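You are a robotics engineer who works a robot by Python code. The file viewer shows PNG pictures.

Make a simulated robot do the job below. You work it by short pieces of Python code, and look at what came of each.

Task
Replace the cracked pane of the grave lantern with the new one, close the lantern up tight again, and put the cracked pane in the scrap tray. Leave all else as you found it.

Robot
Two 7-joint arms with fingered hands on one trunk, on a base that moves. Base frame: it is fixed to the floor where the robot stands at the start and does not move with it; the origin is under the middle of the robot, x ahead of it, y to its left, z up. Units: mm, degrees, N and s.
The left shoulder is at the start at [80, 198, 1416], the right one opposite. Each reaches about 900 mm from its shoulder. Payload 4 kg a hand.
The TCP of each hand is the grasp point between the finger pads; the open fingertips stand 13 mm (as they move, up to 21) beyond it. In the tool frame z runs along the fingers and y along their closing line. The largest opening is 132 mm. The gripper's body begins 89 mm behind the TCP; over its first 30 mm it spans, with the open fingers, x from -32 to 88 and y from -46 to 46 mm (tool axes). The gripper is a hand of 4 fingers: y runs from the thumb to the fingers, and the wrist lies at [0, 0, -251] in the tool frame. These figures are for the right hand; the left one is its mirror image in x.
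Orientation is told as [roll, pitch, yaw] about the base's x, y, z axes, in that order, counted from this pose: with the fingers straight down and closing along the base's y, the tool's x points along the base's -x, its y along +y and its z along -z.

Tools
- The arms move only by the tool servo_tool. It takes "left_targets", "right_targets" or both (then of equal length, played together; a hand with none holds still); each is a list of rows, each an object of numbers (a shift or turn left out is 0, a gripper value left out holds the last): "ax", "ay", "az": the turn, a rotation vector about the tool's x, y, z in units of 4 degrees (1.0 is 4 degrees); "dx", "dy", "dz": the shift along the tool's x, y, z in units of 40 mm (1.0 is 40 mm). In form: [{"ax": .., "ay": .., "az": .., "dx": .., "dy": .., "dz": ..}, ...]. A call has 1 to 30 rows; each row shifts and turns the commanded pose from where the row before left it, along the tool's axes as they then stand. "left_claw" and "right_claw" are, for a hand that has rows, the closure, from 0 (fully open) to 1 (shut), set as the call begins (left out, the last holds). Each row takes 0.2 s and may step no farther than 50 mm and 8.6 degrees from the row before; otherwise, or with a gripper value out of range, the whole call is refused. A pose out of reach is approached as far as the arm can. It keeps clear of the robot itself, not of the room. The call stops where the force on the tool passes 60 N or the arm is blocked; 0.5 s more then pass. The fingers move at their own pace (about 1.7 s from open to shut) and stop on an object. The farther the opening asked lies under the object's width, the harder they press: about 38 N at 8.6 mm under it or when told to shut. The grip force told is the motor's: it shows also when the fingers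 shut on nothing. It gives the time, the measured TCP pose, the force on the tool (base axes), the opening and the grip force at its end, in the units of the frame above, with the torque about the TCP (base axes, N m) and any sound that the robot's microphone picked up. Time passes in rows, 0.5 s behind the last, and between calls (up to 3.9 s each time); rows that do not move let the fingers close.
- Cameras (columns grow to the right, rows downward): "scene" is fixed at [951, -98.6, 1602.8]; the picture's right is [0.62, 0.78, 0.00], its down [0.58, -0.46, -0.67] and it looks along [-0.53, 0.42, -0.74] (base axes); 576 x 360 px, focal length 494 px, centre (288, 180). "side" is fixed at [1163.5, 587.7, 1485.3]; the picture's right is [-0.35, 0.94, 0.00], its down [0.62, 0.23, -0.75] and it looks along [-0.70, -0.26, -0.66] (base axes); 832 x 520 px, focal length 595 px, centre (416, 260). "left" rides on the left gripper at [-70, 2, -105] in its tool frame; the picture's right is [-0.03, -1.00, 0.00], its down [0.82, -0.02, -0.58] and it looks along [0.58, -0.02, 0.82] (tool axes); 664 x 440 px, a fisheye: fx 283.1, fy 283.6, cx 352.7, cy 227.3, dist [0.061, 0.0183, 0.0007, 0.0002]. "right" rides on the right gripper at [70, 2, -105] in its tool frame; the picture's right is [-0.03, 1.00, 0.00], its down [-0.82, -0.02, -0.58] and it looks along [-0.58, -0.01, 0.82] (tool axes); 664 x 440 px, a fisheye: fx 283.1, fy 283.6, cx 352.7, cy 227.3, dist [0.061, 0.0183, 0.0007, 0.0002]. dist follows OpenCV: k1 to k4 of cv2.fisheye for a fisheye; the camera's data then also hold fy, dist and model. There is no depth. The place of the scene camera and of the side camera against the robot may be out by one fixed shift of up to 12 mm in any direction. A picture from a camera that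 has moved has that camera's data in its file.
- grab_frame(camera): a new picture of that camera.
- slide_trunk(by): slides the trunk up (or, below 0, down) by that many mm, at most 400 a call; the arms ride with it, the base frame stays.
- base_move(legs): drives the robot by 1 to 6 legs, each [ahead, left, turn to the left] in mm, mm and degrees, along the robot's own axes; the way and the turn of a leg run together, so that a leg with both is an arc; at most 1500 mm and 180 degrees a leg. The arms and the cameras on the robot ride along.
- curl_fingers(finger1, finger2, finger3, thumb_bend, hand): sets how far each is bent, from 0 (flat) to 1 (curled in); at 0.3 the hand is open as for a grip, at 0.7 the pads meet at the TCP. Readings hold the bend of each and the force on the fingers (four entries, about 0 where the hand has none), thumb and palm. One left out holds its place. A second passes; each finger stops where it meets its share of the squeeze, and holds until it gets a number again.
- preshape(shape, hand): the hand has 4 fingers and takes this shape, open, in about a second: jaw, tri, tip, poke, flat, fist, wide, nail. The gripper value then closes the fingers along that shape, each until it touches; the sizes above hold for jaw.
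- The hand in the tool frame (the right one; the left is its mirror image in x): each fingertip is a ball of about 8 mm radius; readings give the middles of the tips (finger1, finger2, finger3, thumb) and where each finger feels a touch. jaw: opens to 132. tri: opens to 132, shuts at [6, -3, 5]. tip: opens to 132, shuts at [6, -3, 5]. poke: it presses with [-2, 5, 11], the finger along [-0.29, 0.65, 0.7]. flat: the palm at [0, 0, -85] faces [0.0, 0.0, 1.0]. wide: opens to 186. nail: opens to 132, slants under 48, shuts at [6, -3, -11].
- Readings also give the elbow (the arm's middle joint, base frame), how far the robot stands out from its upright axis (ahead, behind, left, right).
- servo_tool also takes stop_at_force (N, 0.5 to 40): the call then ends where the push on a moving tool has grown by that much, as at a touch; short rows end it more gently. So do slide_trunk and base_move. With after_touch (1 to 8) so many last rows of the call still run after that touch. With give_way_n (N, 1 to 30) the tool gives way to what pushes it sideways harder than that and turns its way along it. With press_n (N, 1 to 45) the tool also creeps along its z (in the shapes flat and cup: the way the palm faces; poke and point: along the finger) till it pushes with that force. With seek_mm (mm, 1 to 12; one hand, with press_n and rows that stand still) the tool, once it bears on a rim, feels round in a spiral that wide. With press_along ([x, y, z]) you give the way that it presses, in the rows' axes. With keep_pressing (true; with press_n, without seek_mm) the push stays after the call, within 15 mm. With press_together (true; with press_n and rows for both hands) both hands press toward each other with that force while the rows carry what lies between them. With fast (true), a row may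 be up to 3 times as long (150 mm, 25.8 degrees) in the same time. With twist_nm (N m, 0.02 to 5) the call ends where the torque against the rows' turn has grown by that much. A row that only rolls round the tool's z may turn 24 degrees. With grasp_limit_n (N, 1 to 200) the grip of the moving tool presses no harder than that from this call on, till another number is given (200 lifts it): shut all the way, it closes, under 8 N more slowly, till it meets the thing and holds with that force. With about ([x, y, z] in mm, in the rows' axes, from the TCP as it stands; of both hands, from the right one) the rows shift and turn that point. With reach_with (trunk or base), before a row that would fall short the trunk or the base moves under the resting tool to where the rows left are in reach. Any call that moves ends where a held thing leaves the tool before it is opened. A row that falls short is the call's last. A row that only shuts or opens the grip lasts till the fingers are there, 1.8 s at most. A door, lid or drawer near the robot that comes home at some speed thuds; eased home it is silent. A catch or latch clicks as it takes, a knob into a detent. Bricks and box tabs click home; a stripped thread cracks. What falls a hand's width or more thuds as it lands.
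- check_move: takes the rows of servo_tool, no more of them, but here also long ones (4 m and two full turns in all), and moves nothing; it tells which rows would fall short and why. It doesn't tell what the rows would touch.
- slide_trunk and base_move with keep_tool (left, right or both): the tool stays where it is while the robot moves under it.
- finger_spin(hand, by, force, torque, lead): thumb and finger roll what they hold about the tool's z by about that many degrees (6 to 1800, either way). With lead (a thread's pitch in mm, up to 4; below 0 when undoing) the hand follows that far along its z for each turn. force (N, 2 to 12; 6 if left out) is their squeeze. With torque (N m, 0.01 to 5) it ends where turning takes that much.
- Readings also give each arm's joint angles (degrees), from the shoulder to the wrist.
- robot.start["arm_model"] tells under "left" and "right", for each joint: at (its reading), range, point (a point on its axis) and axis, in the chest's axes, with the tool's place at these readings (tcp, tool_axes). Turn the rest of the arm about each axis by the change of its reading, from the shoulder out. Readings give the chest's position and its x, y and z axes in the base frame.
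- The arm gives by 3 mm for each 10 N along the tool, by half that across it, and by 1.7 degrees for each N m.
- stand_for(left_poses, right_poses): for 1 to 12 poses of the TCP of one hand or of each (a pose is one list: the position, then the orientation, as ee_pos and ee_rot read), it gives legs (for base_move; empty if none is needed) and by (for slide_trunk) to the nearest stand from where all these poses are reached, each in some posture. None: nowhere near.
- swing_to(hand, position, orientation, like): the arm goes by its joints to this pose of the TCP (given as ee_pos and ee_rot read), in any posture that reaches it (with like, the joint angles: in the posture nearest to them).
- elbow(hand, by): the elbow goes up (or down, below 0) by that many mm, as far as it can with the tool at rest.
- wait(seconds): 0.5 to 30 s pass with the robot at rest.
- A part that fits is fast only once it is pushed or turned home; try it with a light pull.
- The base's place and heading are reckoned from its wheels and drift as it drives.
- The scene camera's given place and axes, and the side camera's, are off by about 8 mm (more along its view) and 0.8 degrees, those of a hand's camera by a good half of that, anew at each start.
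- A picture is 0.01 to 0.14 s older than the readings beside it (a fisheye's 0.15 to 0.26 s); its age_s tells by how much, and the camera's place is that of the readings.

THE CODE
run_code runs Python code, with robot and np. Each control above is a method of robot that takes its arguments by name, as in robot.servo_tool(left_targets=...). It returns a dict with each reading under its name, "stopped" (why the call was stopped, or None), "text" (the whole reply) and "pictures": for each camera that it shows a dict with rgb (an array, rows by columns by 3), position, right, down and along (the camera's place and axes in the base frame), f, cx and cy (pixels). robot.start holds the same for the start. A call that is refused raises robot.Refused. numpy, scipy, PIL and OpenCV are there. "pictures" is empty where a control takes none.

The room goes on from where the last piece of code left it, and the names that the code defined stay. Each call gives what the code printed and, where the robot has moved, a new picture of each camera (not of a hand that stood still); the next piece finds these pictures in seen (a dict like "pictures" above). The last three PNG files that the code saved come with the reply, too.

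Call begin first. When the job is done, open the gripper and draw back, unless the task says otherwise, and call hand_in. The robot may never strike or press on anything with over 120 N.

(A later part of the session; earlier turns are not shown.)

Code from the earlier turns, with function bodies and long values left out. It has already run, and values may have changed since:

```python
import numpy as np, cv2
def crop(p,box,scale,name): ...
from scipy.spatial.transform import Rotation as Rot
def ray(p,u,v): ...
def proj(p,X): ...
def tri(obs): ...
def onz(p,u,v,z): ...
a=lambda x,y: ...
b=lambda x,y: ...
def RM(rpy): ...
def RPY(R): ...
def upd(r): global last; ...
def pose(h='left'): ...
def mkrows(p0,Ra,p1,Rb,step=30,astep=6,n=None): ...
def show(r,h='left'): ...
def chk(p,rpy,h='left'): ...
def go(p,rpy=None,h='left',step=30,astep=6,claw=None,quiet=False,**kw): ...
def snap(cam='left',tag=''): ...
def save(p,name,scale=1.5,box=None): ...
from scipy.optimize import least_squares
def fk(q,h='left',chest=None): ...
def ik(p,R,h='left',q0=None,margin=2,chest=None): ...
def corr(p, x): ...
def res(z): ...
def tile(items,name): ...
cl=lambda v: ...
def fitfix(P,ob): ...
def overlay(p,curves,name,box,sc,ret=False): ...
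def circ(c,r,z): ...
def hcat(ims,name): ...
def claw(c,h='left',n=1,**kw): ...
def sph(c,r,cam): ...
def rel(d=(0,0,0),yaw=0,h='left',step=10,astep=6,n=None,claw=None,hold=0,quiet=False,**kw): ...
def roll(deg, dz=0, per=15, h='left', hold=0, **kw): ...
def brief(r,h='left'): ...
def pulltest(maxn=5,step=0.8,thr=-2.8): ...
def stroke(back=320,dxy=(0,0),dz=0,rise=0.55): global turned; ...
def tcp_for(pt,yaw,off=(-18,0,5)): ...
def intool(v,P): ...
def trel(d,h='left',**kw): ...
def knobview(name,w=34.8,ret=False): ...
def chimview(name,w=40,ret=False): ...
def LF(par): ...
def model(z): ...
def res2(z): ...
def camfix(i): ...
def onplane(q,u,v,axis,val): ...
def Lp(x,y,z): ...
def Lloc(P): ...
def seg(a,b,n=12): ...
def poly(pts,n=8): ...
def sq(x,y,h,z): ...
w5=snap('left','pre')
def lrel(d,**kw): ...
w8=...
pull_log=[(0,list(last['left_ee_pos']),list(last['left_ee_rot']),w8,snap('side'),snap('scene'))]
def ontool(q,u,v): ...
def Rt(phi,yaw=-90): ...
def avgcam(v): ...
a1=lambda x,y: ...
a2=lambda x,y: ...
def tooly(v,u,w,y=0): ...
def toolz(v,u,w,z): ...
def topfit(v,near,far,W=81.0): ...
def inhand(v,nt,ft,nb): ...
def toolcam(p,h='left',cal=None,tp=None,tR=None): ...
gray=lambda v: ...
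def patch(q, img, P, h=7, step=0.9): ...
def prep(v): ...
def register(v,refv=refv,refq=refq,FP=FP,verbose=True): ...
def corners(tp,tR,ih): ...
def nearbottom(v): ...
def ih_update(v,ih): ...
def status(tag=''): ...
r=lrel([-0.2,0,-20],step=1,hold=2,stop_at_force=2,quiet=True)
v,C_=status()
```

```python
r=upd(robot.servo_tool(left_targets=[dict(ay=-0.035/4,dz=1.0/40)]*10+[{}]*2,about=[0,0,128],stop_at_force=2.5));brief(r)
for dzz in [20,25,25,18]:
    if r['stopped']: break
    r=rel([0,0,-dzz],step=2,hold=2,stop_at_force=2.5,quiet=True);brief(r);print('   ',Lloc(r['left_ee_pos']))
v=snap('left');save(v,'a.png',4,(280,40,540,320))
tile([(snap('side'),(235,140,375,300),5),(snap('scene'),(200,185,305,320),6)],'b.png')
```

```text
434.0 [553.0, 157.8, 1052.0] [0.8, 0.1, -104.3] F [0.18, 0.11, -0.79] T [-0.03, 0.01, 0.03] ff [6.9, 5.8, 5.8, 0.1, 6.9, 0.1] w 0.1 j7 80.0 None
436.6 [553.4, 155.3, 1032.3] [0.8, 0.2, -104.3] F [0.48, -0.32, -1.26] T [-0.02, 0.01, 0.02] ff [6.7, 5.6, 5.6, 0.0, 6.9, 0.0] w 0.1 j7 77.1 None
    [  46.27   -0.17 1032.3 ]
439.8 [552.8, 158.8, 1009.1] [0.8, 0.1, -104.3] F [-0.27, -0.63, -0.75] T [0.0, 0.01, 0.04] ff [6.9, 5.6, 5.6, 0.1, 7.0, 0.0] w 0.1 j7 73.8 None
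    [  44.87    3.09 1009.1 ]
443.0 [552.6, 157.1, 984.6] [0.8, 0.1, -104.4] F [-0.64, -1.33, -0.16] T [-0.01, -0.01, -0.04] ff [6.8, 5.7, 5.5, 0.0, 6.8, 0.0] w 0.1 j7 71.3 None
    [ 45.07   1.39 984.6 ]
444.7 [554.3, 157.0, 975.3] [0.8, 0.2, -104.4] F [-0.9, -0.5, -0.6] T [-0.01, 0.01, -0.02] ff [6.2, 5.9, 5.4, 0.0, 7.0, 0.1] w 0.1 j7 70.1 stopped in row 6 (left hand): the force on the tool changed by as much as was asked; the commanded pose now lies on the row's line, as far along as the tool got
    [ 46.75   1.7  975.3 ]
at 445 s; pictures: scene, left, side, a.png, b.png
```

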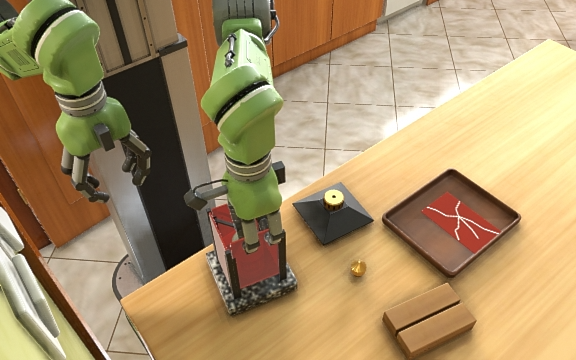

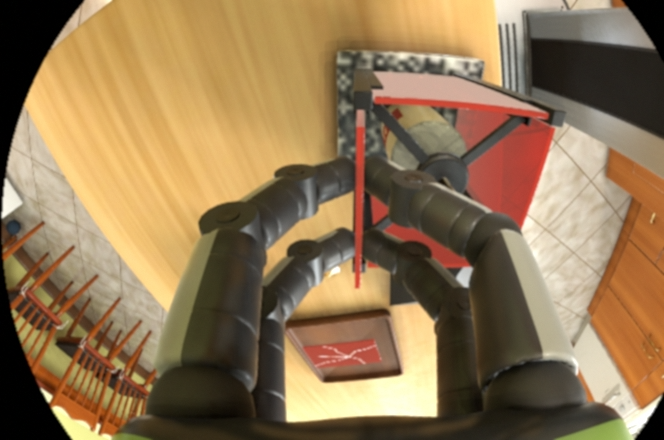

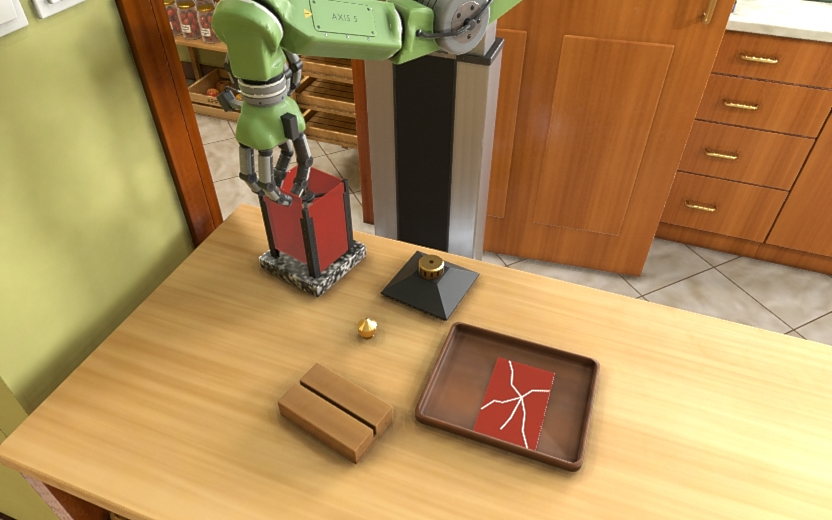

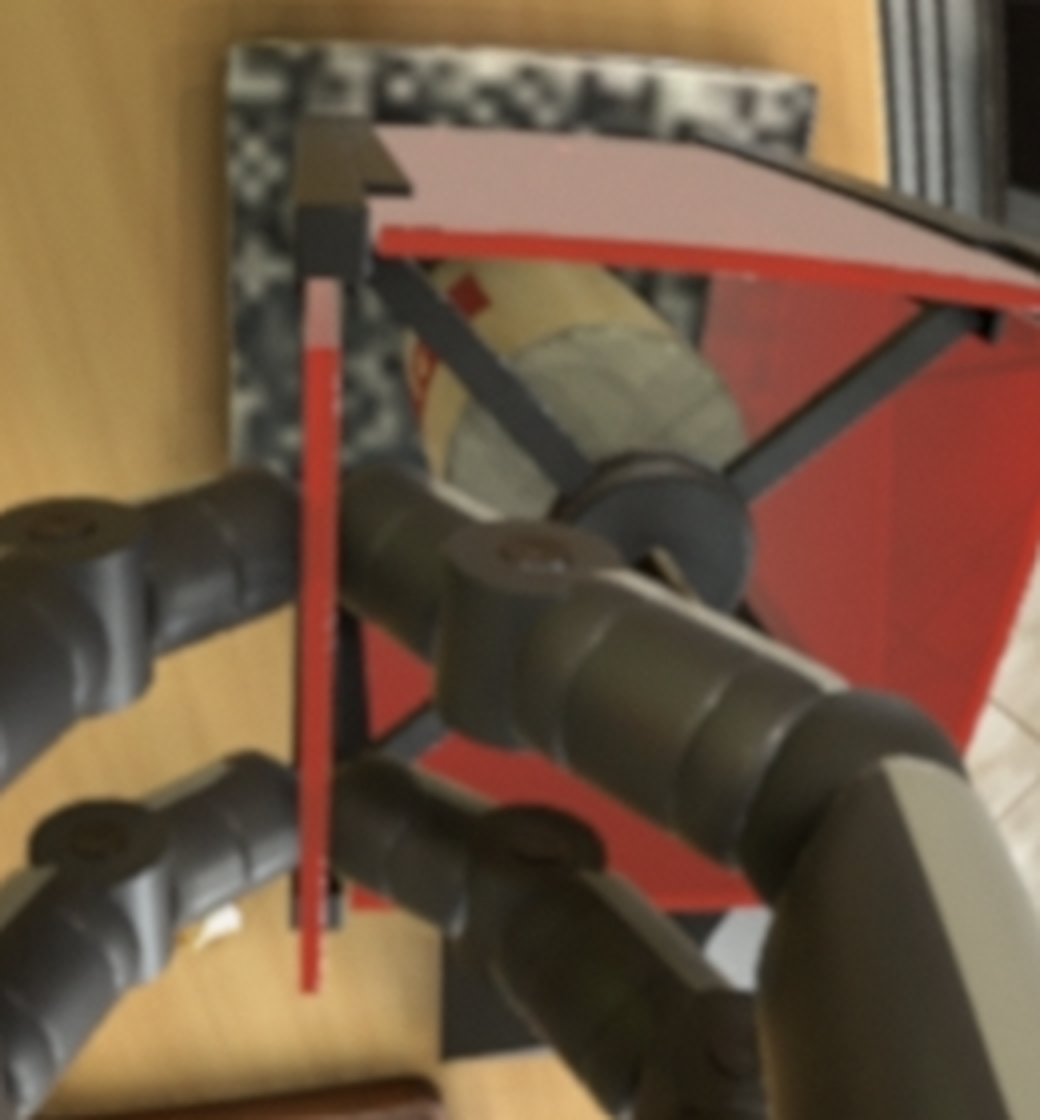

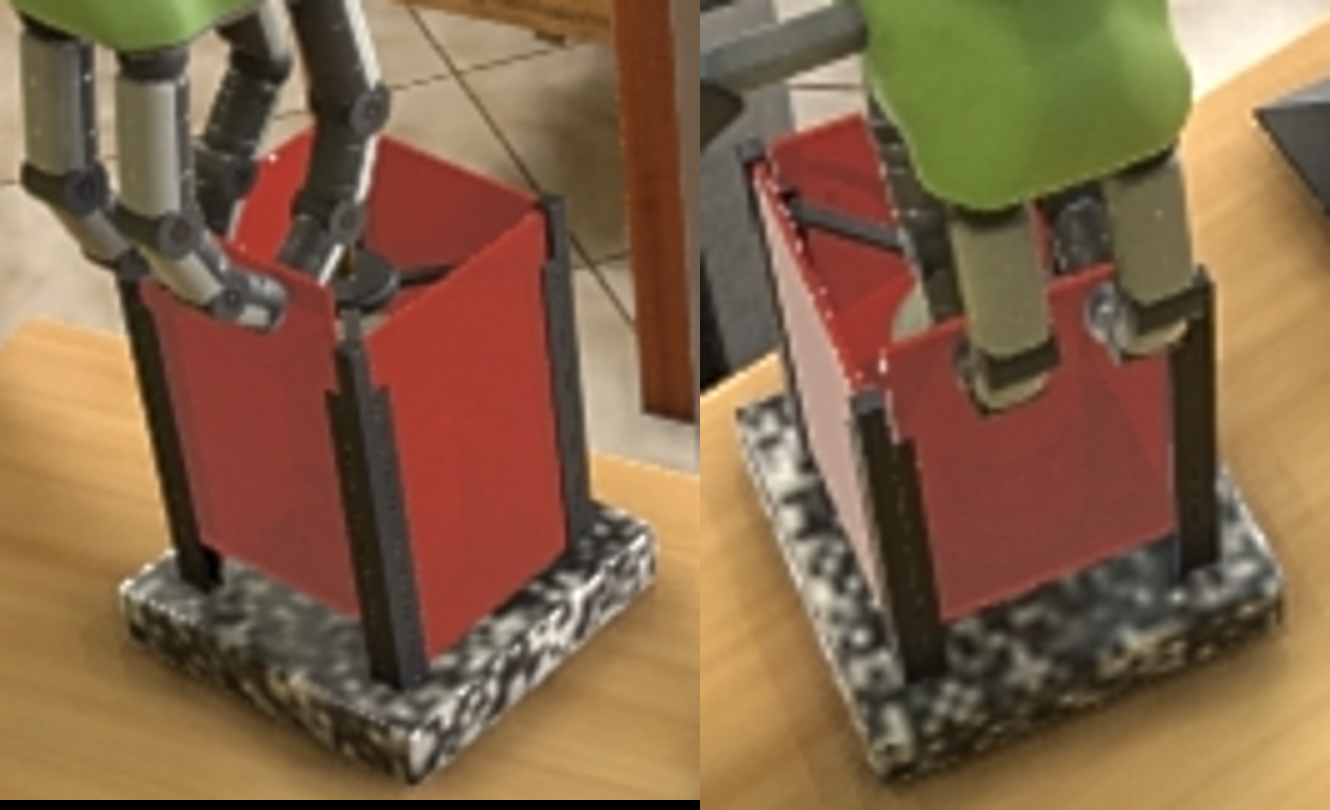

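```python
r=lrel([-0.3,-0.7,-1],hold=3,quiet=True);brief(r)
r=rel([0,0,-12],step=1.5,hold=3,stop_at_force=3,quiet=True);brief(r)
r=rel([0,0,-12],step=0.7,hold=3,stop_at_force=3,quiet=True);brief(r)
for i in range(4):
    r=rel([0,0,-0.5],hold=3,quiet=True);brief(r)
    if r['left_mean force'][2]>2.0: break
v=snap('left');tile([(v,(320,50,440,320),4),(w8,(320,50,440,320),4)],'a.png')
tile([(snap('side'),(235,140,375,300),5),(snap('scene'),(200,185,305,320),6)],'b.png')
```

```text
445.8 [553.6, 156.8, 976.0] [0.8, 0.2, -104.4] F [-0.71, -0.26, -0.8] T [-0.01, 0.03, -0.01] ff [5.9, 6.0, 5.0, 0.0, 7.0, 0.0] w 0.1 j7 70.0 None
448.2 [553.5, 156.2, 962.6] [0.8, 0.2, -104.4] F [-1.2, 0.6, -0.51] T [0.0, 0.05, 0.02] ff [5.7, 6.0, 5.8, 0.0, 6.9, 0.0] w 0.1 j7 68.3 None
451.8 [554.4, 156.4, 954.5] [0.8, 0.2, -104.3] F [0.6, 0.1, 0.2] T [-0.04, 0.0, 0.02] ff [6.6, 5.9, 6.3, 0.1, 6.5, 0.0] w 0.8 j7 67.4 stopped in row 15 (left hand): the force on the tool changed by as much as was asked; the commanded pose now lies on the row's line, as far along as the tool got
452.7 [554.6, 156.1, 954.3] [0.8, 0.2, -104.3] F [-2.17, 0.96, 0.42] T [0.0, -0.01, 0.03] ff [6.0, 5.6, 7.0, 0.1, 7.0, 0.1] w 0.9 j7 67.3 None
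453.6 [554.5, 156.0, 954.1] [0.8, 0.1, -104.3] F [-1.96, 0.74, 0.57] T [-0.01, 0.02, 0.04] ff [6.8, 5.9, 6.8, 0.1, 6.6, 0.0] w 0.0 j7 67.3 None
454.5 [554.6, 156.5, 954.0] [0.8, 0.1, -104.3] F [-1.53, -0.8, 1.07] T [-0.02, 0.02, -0.02] ff [6.8, 5.8, 6.9, 0.0, 6.8, 0.0] w 0.0 j7 67.2 None
455.4 [553.1, 155.4, 953.7] [0.9, 0.1, -104.3] F [-1.6, -1.11, 2.83] T [-0.04, 0.03, 0.04] ff [7.0, 6.0, 7.1, 0.0, 6.8, 0.1] w 0.0 j7 67.2 None
at 455 s; pictures: scene, left, side, a.png, b.png
```

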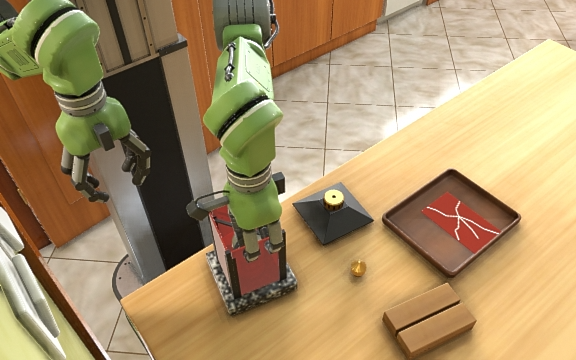

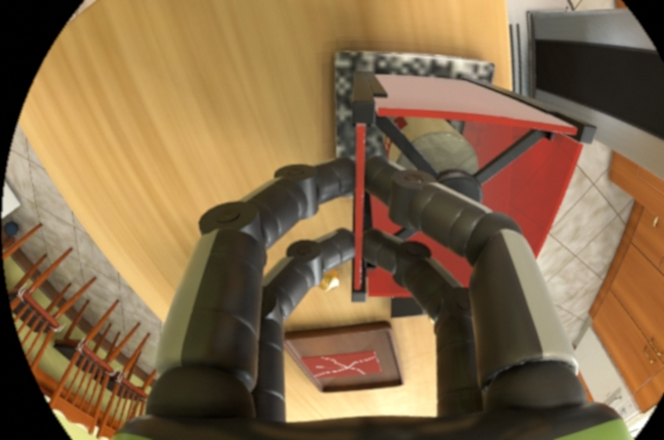

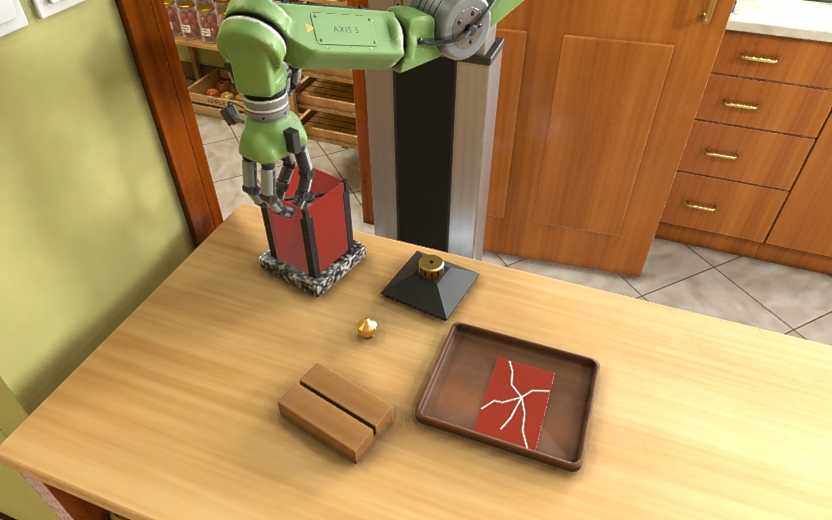

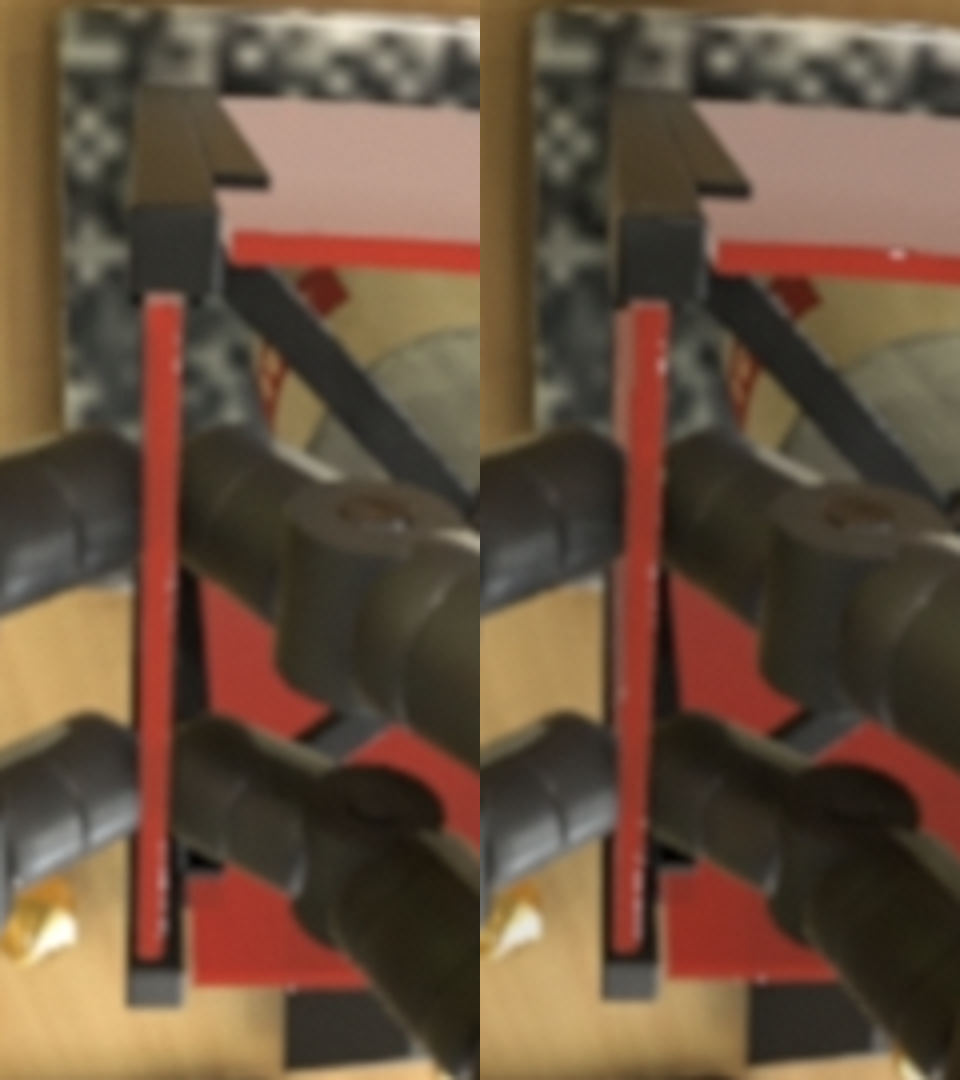

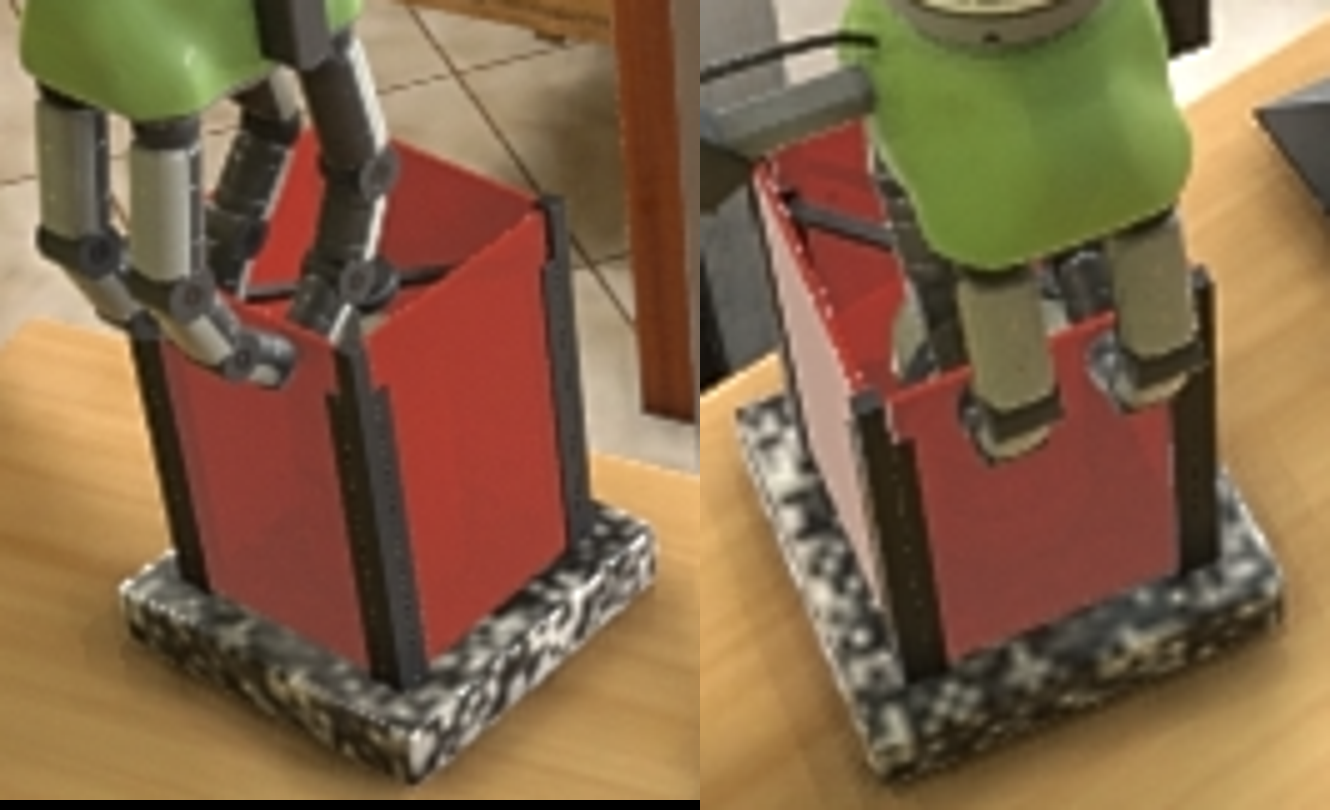

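```python
r=lrel([-0.4,0,0.7],hold=2,quiet=True);brief(r)
r=claw(0.86,n=5);brief(r)
r=rel([0,0,96],step=4,stop_at_force=2.5,quiet=True);brief(r)
r=claw(0.45,n=2,grasp_limit_n=30);r=upd(robot.wait(seconds=0.7))
v=snap('left','seated');tile([(v,(330,50,510,230),4),(w5,(330,50,510,230),4)],'a.png');vseat=v
```

```text
456.1 [553.0, 155.4, 953.8] [0.8, 0.1, -104.3] F [-0.65, -0.1, 1.55] T [0.01, 0.03, -0.01] ff [7.0, 6.0, 6.7, 0.0, 6.6, 0.0] w 0.0 j7 67.3 None
458.3 [553.2, 155.4, 953.2] [0.8, 0.2, -104.3] F [-0.23, 0.02, 0.58] T [0.0, 0.01, 0.0] ff [0.1, 0.1, 0.0, 0.1, 0.0, 0.0] w 17.9 j7 67.2 None
463.5 [556.1, 155.8, 1048.7] [0.8, 0.1, -104.3] F [0.5, -0.1, -0.4] T [0.03, 0.0, -0.01] ff [0.0, 0.1, 0.0, 0.0, 0.0, 0.0] w 17.9 j7 78.5 None
at 465 s; pictures: scene, left, side, a.png
```

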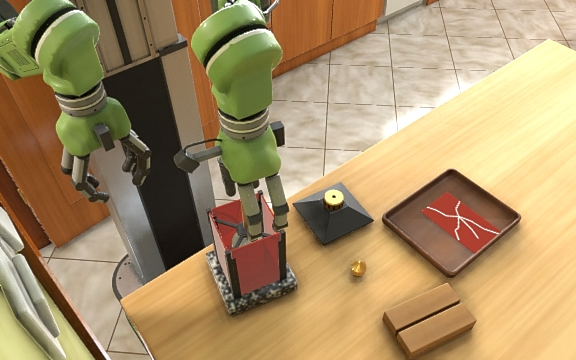

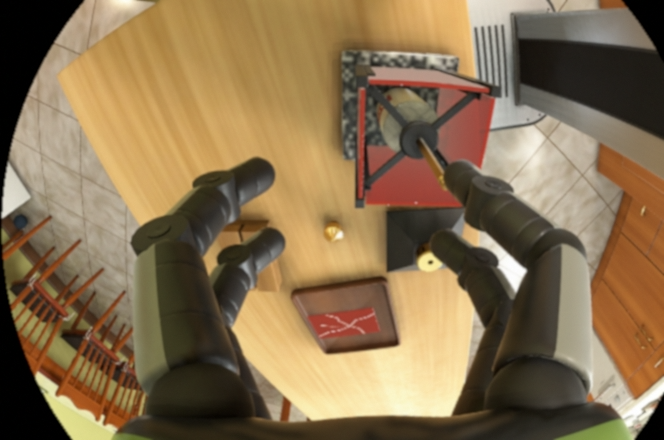

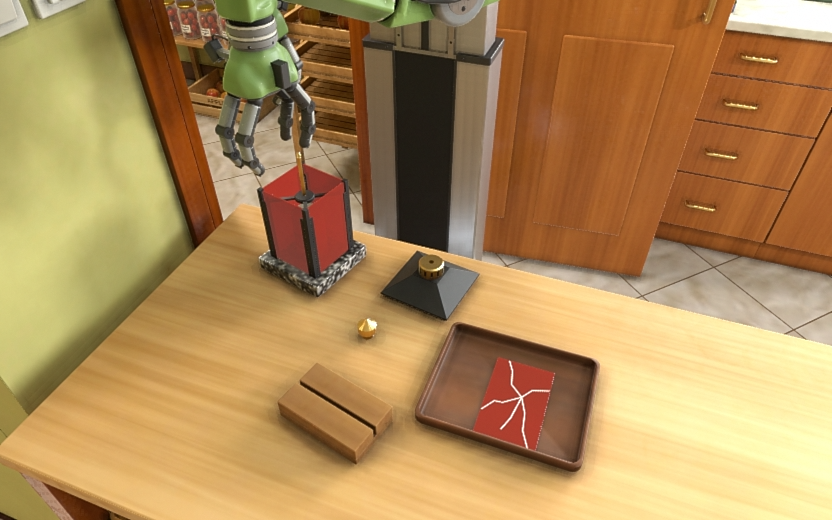

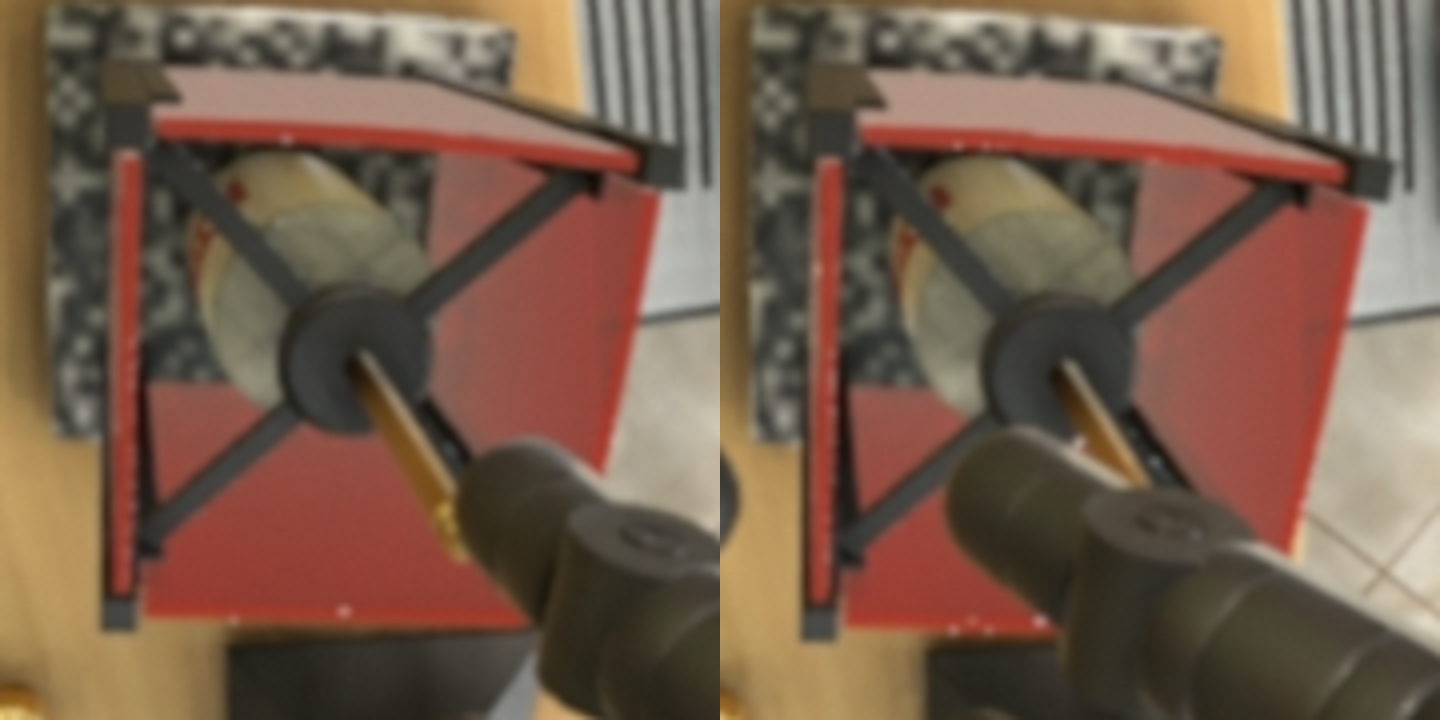

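```python
r=go([570,260,1050],[0,0,-104],step=25,quiet=True,claw=0.5)
r=go([500,376,980],[0,0,-104],step=25,quiet=True)
r=go([497,375.5,890],[0,0,-104],step=15);r=upd(robot.wait(seconds=0.7))
k1=snap('left','roofpick');save(k1,'a.png',4,(230,30,490,290))
```

```text
t 471.3 stop: None pos [496.7, 374.9, 890.7] rot [0.1, 0.0, -103.8] F [0.3, 0.4, 0.4] T [-0.02, 0.01, 0.03] w 65.5 g 0.0 ff [0.0, 0.1, 0.0, 0.0, 0.0, 0.0]
at 472 s; pictures: scene, left, side, a.png
```

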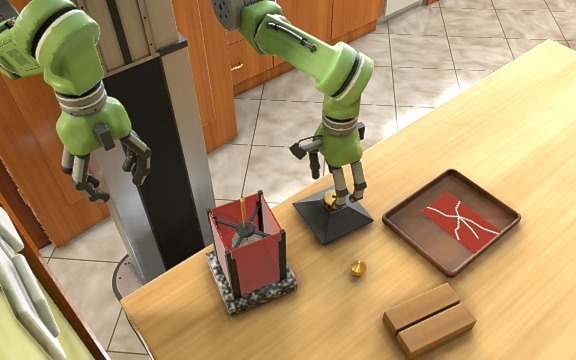

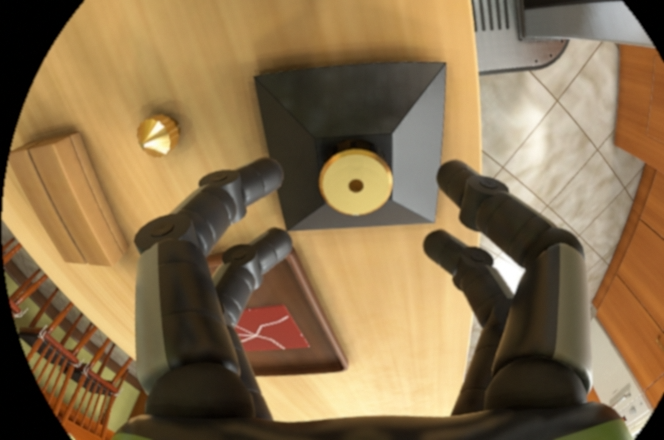

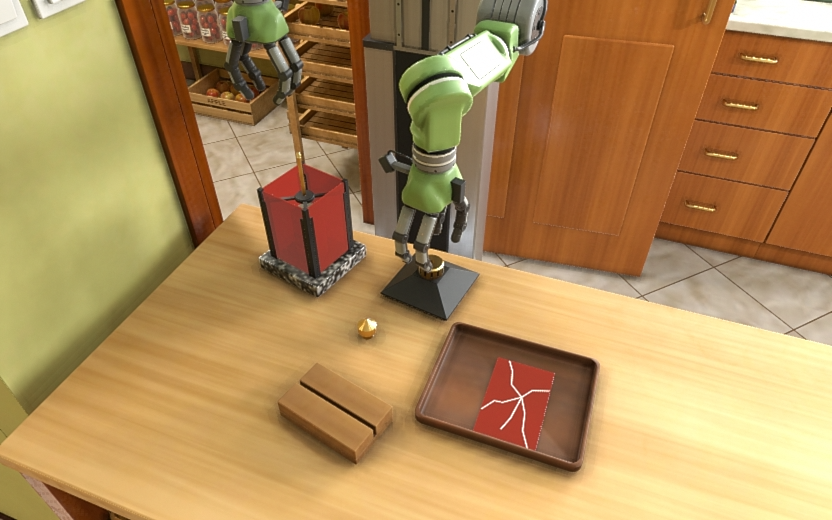

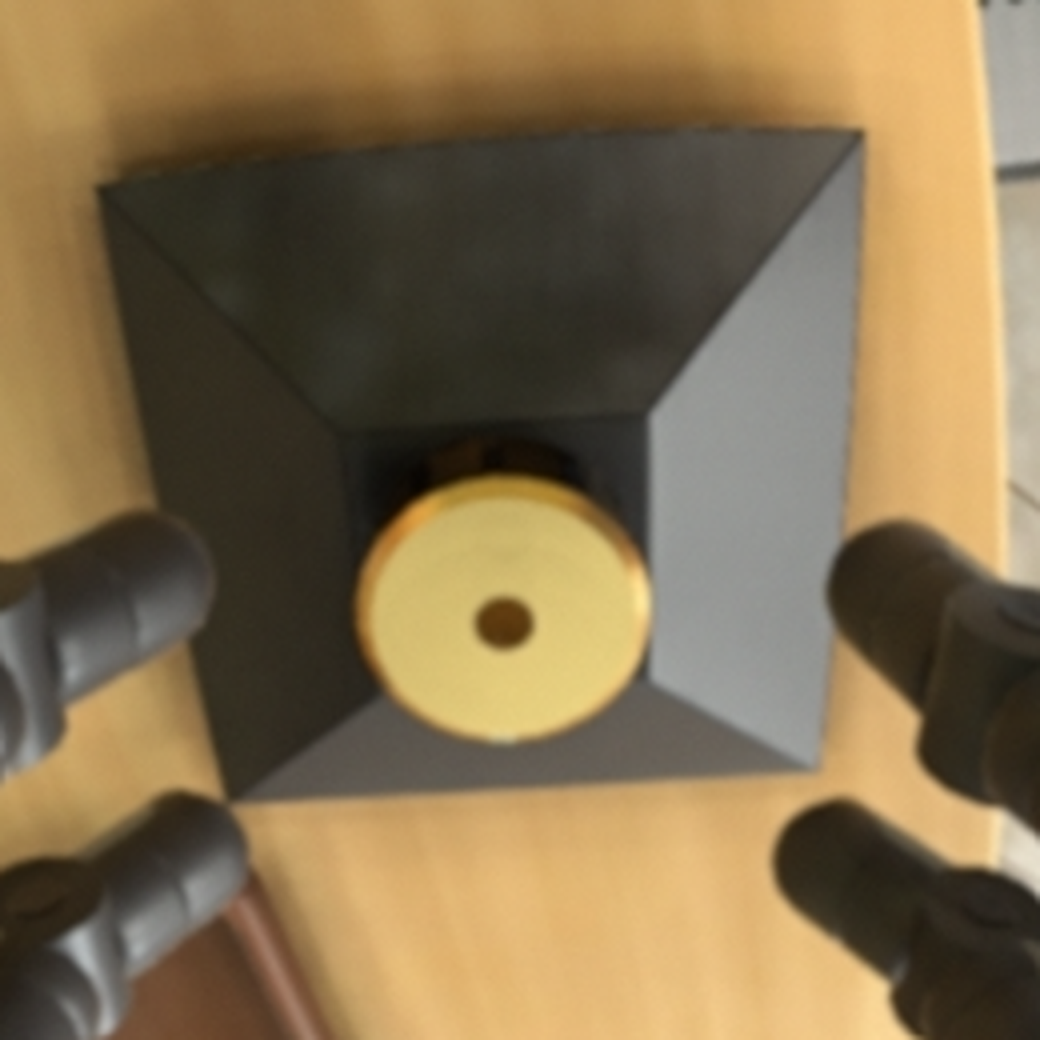

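```python
camT=toolcam(dict(k1),tp=np.zeros(3),tR=np.eye(3))
def roofpts(x,hh=46.3,th=22.6,tz=26):
    Rr=Rot.from_rotvec(np.radians(x[3:6])).as_matrix();E=59.4
    L=dict(A=(-E,E,0),D=(-E,-E,0),B=(E,E,0),C=(E,-E,0),H=(0,0,-hh),a=(-th,th,-tz),d=(-th,-th,-tz),b=(th,th,-tz),c=(th,-th,-tz))
    return {k:x[:3]+Rr@np.array(v) for k,v in L.items()}
def rooffit(o,off=(230,30,4),tiltsig=0.5,dims=None):
    def f(x):
        P_=roofpts(x,*(x[6:] if dims is None else dims));out=np.concatenate([(proj(camT,P_[k])[0]-np.array([off[0]+u/off[2],off[1]+v/off[2]]))/0.4 for k,(u,v) in o.items()])
        return np.r_[out,x[3:5]/tiltsig,(x[6:]-[46.3,22.6,26])/2]
    s=least_squares(f,np.array([0,0,50,0,0,0,46.3,22.6,26.]));print('roof',s.x,'rms',round(np.sqrt(np.mean(s.fun**2)),2));return s.x
xr=rooffit(dict(A=(95,187),D=(865,130),B=(228,801),C=(820,770),H=(504,623),a=(341,433),d=(651,413),c=(651,681)))
x22=rooffit(dict(A=(95,131),D=(990,149),B=(176,884),C=(884,890),a=(367,447),d=(729,447),c=(706,765),H=(547,679)),off=(250,40,5))
x23=rooffit(dict(A=(48,170),D=(982,180),a=(326,501),d=(712,504),H=(519,762)))
x28=rooffit(dict(A=(25,217),D=(962,140),B=(212,924),a=(327,524),d=(709,495),H=(533,769),c=(708,810)))
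```

```text
roof [ 1.29  1.12 76.89  0.26 -0.21 -4.91 45.41 22.07 25.5 ] rms 0.55
roof [ 1.57 -0.61 91.14 -0.27  0.2  -0.23 46.89 22.16 26.53] rms 0.82
roof [ 0.53  0.16 42.58  0.11 -0.   -0.58 45.95 22.2  25.5 ] rms 0.2
roof [ 0.67 -1.54 41.2   0.18  0.28 -5.71 45.98 22.02 25.82] rms 0.77
at 472 s; pictures: none, as the robot has not moved
```

```python
r=trel([0.9,1.0,34.8],step=4,stop_at_force=3,hold=2)
k2=snap('left','roofpick')
r=claw(0.72,n=3,grasp_limit_n=7.5);r=claw(1.0,n=2,grasp_limit_n=7.5);r=upd(robot.wait(seconds=1.5));brief(r);print(r['left_fingertips'],r.get('left_touch'),r['left_grip_force'])
r=claw(1.0,n=4,grasp_limit_n=11);brief(r)
k3=snap('left','roofpick')
r=rel([0,0,15],step=3,hold=3,quiet=True);brief(r)
k4=snap('left','roofpick')
save(k2,'a.png',4,(230,30,490,290));save(k4,'b.png',4,(230,30,490,290))
```

```text
t 474.3 stop: None pos [497.3, 377.4, 855.1] rot [0.1, 0.0, -103.8] F [-0.8, 0.4, 1.0] T [0.01, 0.0, 0.03] w 65.5 g 0.0 ff [0.1, 0.0, 0.1, 0.0, 0.1, 0.0]
479.1 [497.3, 377.4, 854.9] [0.1, 0.0, -103.8] F [-0.19, 0.05, 0.0] T [0.0, -0.02, -0.01] ff [7.9, 1.6, 5.5, 0.0, 4.1, 0.0] w 19.3 j7 27.7 None
[[-18.4, 23.2, 5.8], [18.0, 12.3, 3.6], [18.1, -5.7, 4.3], [-18.3, -18.0, 3.8]] [[-17.0, 17.0, 4.8], [11.7, 9.5, 2.6], [12.7, -3.0, 4.1], [-15.9, -13.1, 4.4]] 4.8
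480.0 [497.4, 377.5, 854.7] [0.1, 0.0, -103.8] F [-0.21, 0.04, 0.1] T [-0.03, 0.01, -0.03] ff [10.2, 2.4, 6.5, 0.0, 6.1, 0.1] w 19.1 j7 27.7 None
481.7 [497.7, 376.6, 868.5] [0.1, 0.0, -103.8] F [0.36, -0.46, -1.85] T [0.05, 0.03, -0.01] ff [13.5, 4.5, 7.6, 0.0, 9.1, 0.0] w 19.1 j7 29.2 None
at 482 s; pictures: scene, left, side, a.png, b.png
```

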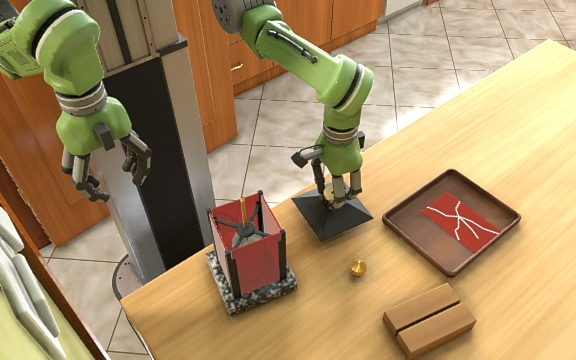

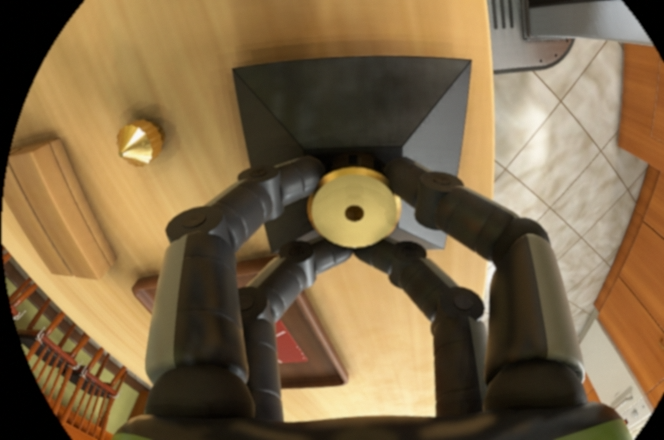

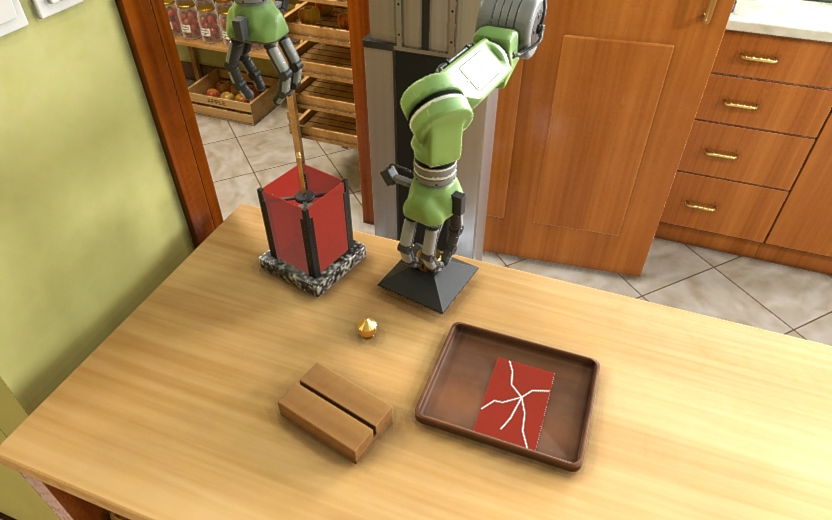

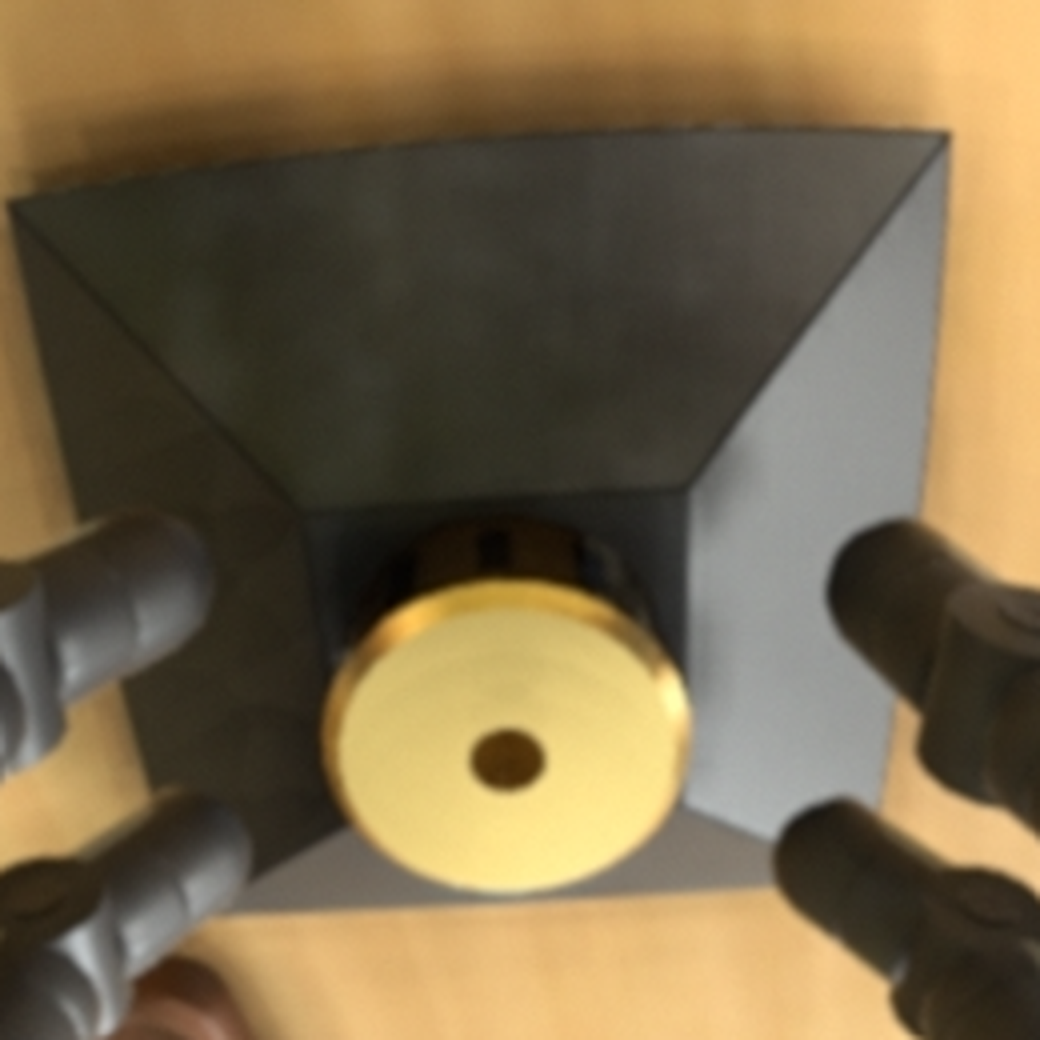

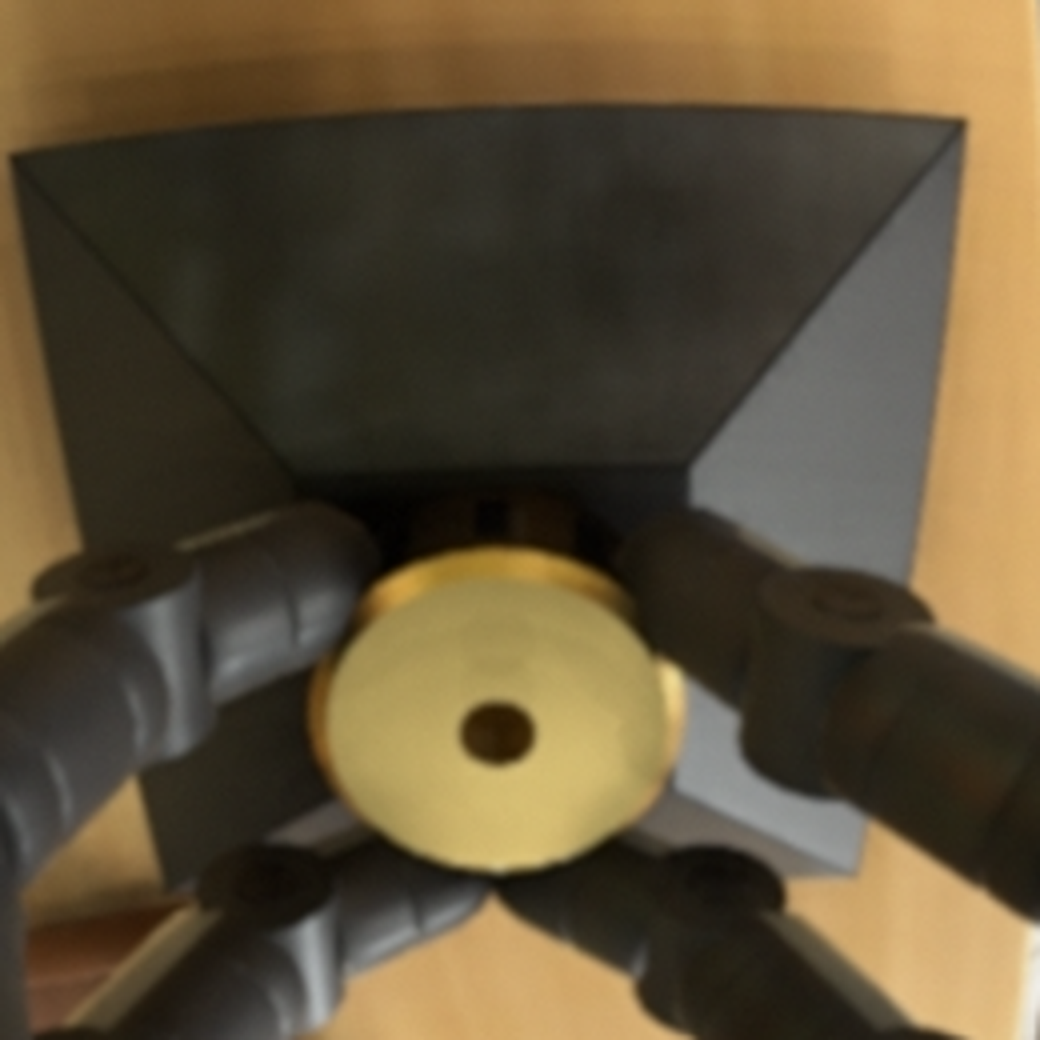

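```python
r=claw(1.0,n=4,grasp_limit_n=15);r=upd(robot.wait(seconds=3));brief(r);print(r['left_fingertips'])
k5=snap('left','roofpick')
r=upd(robot.wait(seconds=4));brief(r);print(r['left_fingertips'])
k6=snap('left','roofpick')
save(k5,'a.png',4,(230,30,490,290));save(k6,'b.png',4,(230,30,490,290))
```

```text
485.6 [497.7, 376.5, 868.4] [0.1, 0.0, -103.8] F [0.1, -0.25, -1.69] T [0.01, -0.02, 0.01] ff [18.8, 7.1, 10.4, 0.0, 13.7, 0.0] w 18.5 j7 29.2 None
[[-17.8, 22.0, 5.8], [17.2, 9.1, 2.6], [17.8, -3.9, 4.6], [-18.9, -16.9, 4.0]]
489.6 [497.7, 376.5, 868.4] [0.1, 0.0, -103.8] F [0.01, 0.06, -1.6] T [-0.04, -0.03, 0.0] ff [19.2, 7.4, 10.5, 0.1, 15.5, 0.0] w 18.6 j7 29.2 None
[[-17.8, 22.0, 5.8], [18.0, 8.8, 3.9], [17.8, -3.9, 4.6], [-18.9, -16.9, 4.0]]
at 490 s; pictures: scene, side, a.png, b.png
```

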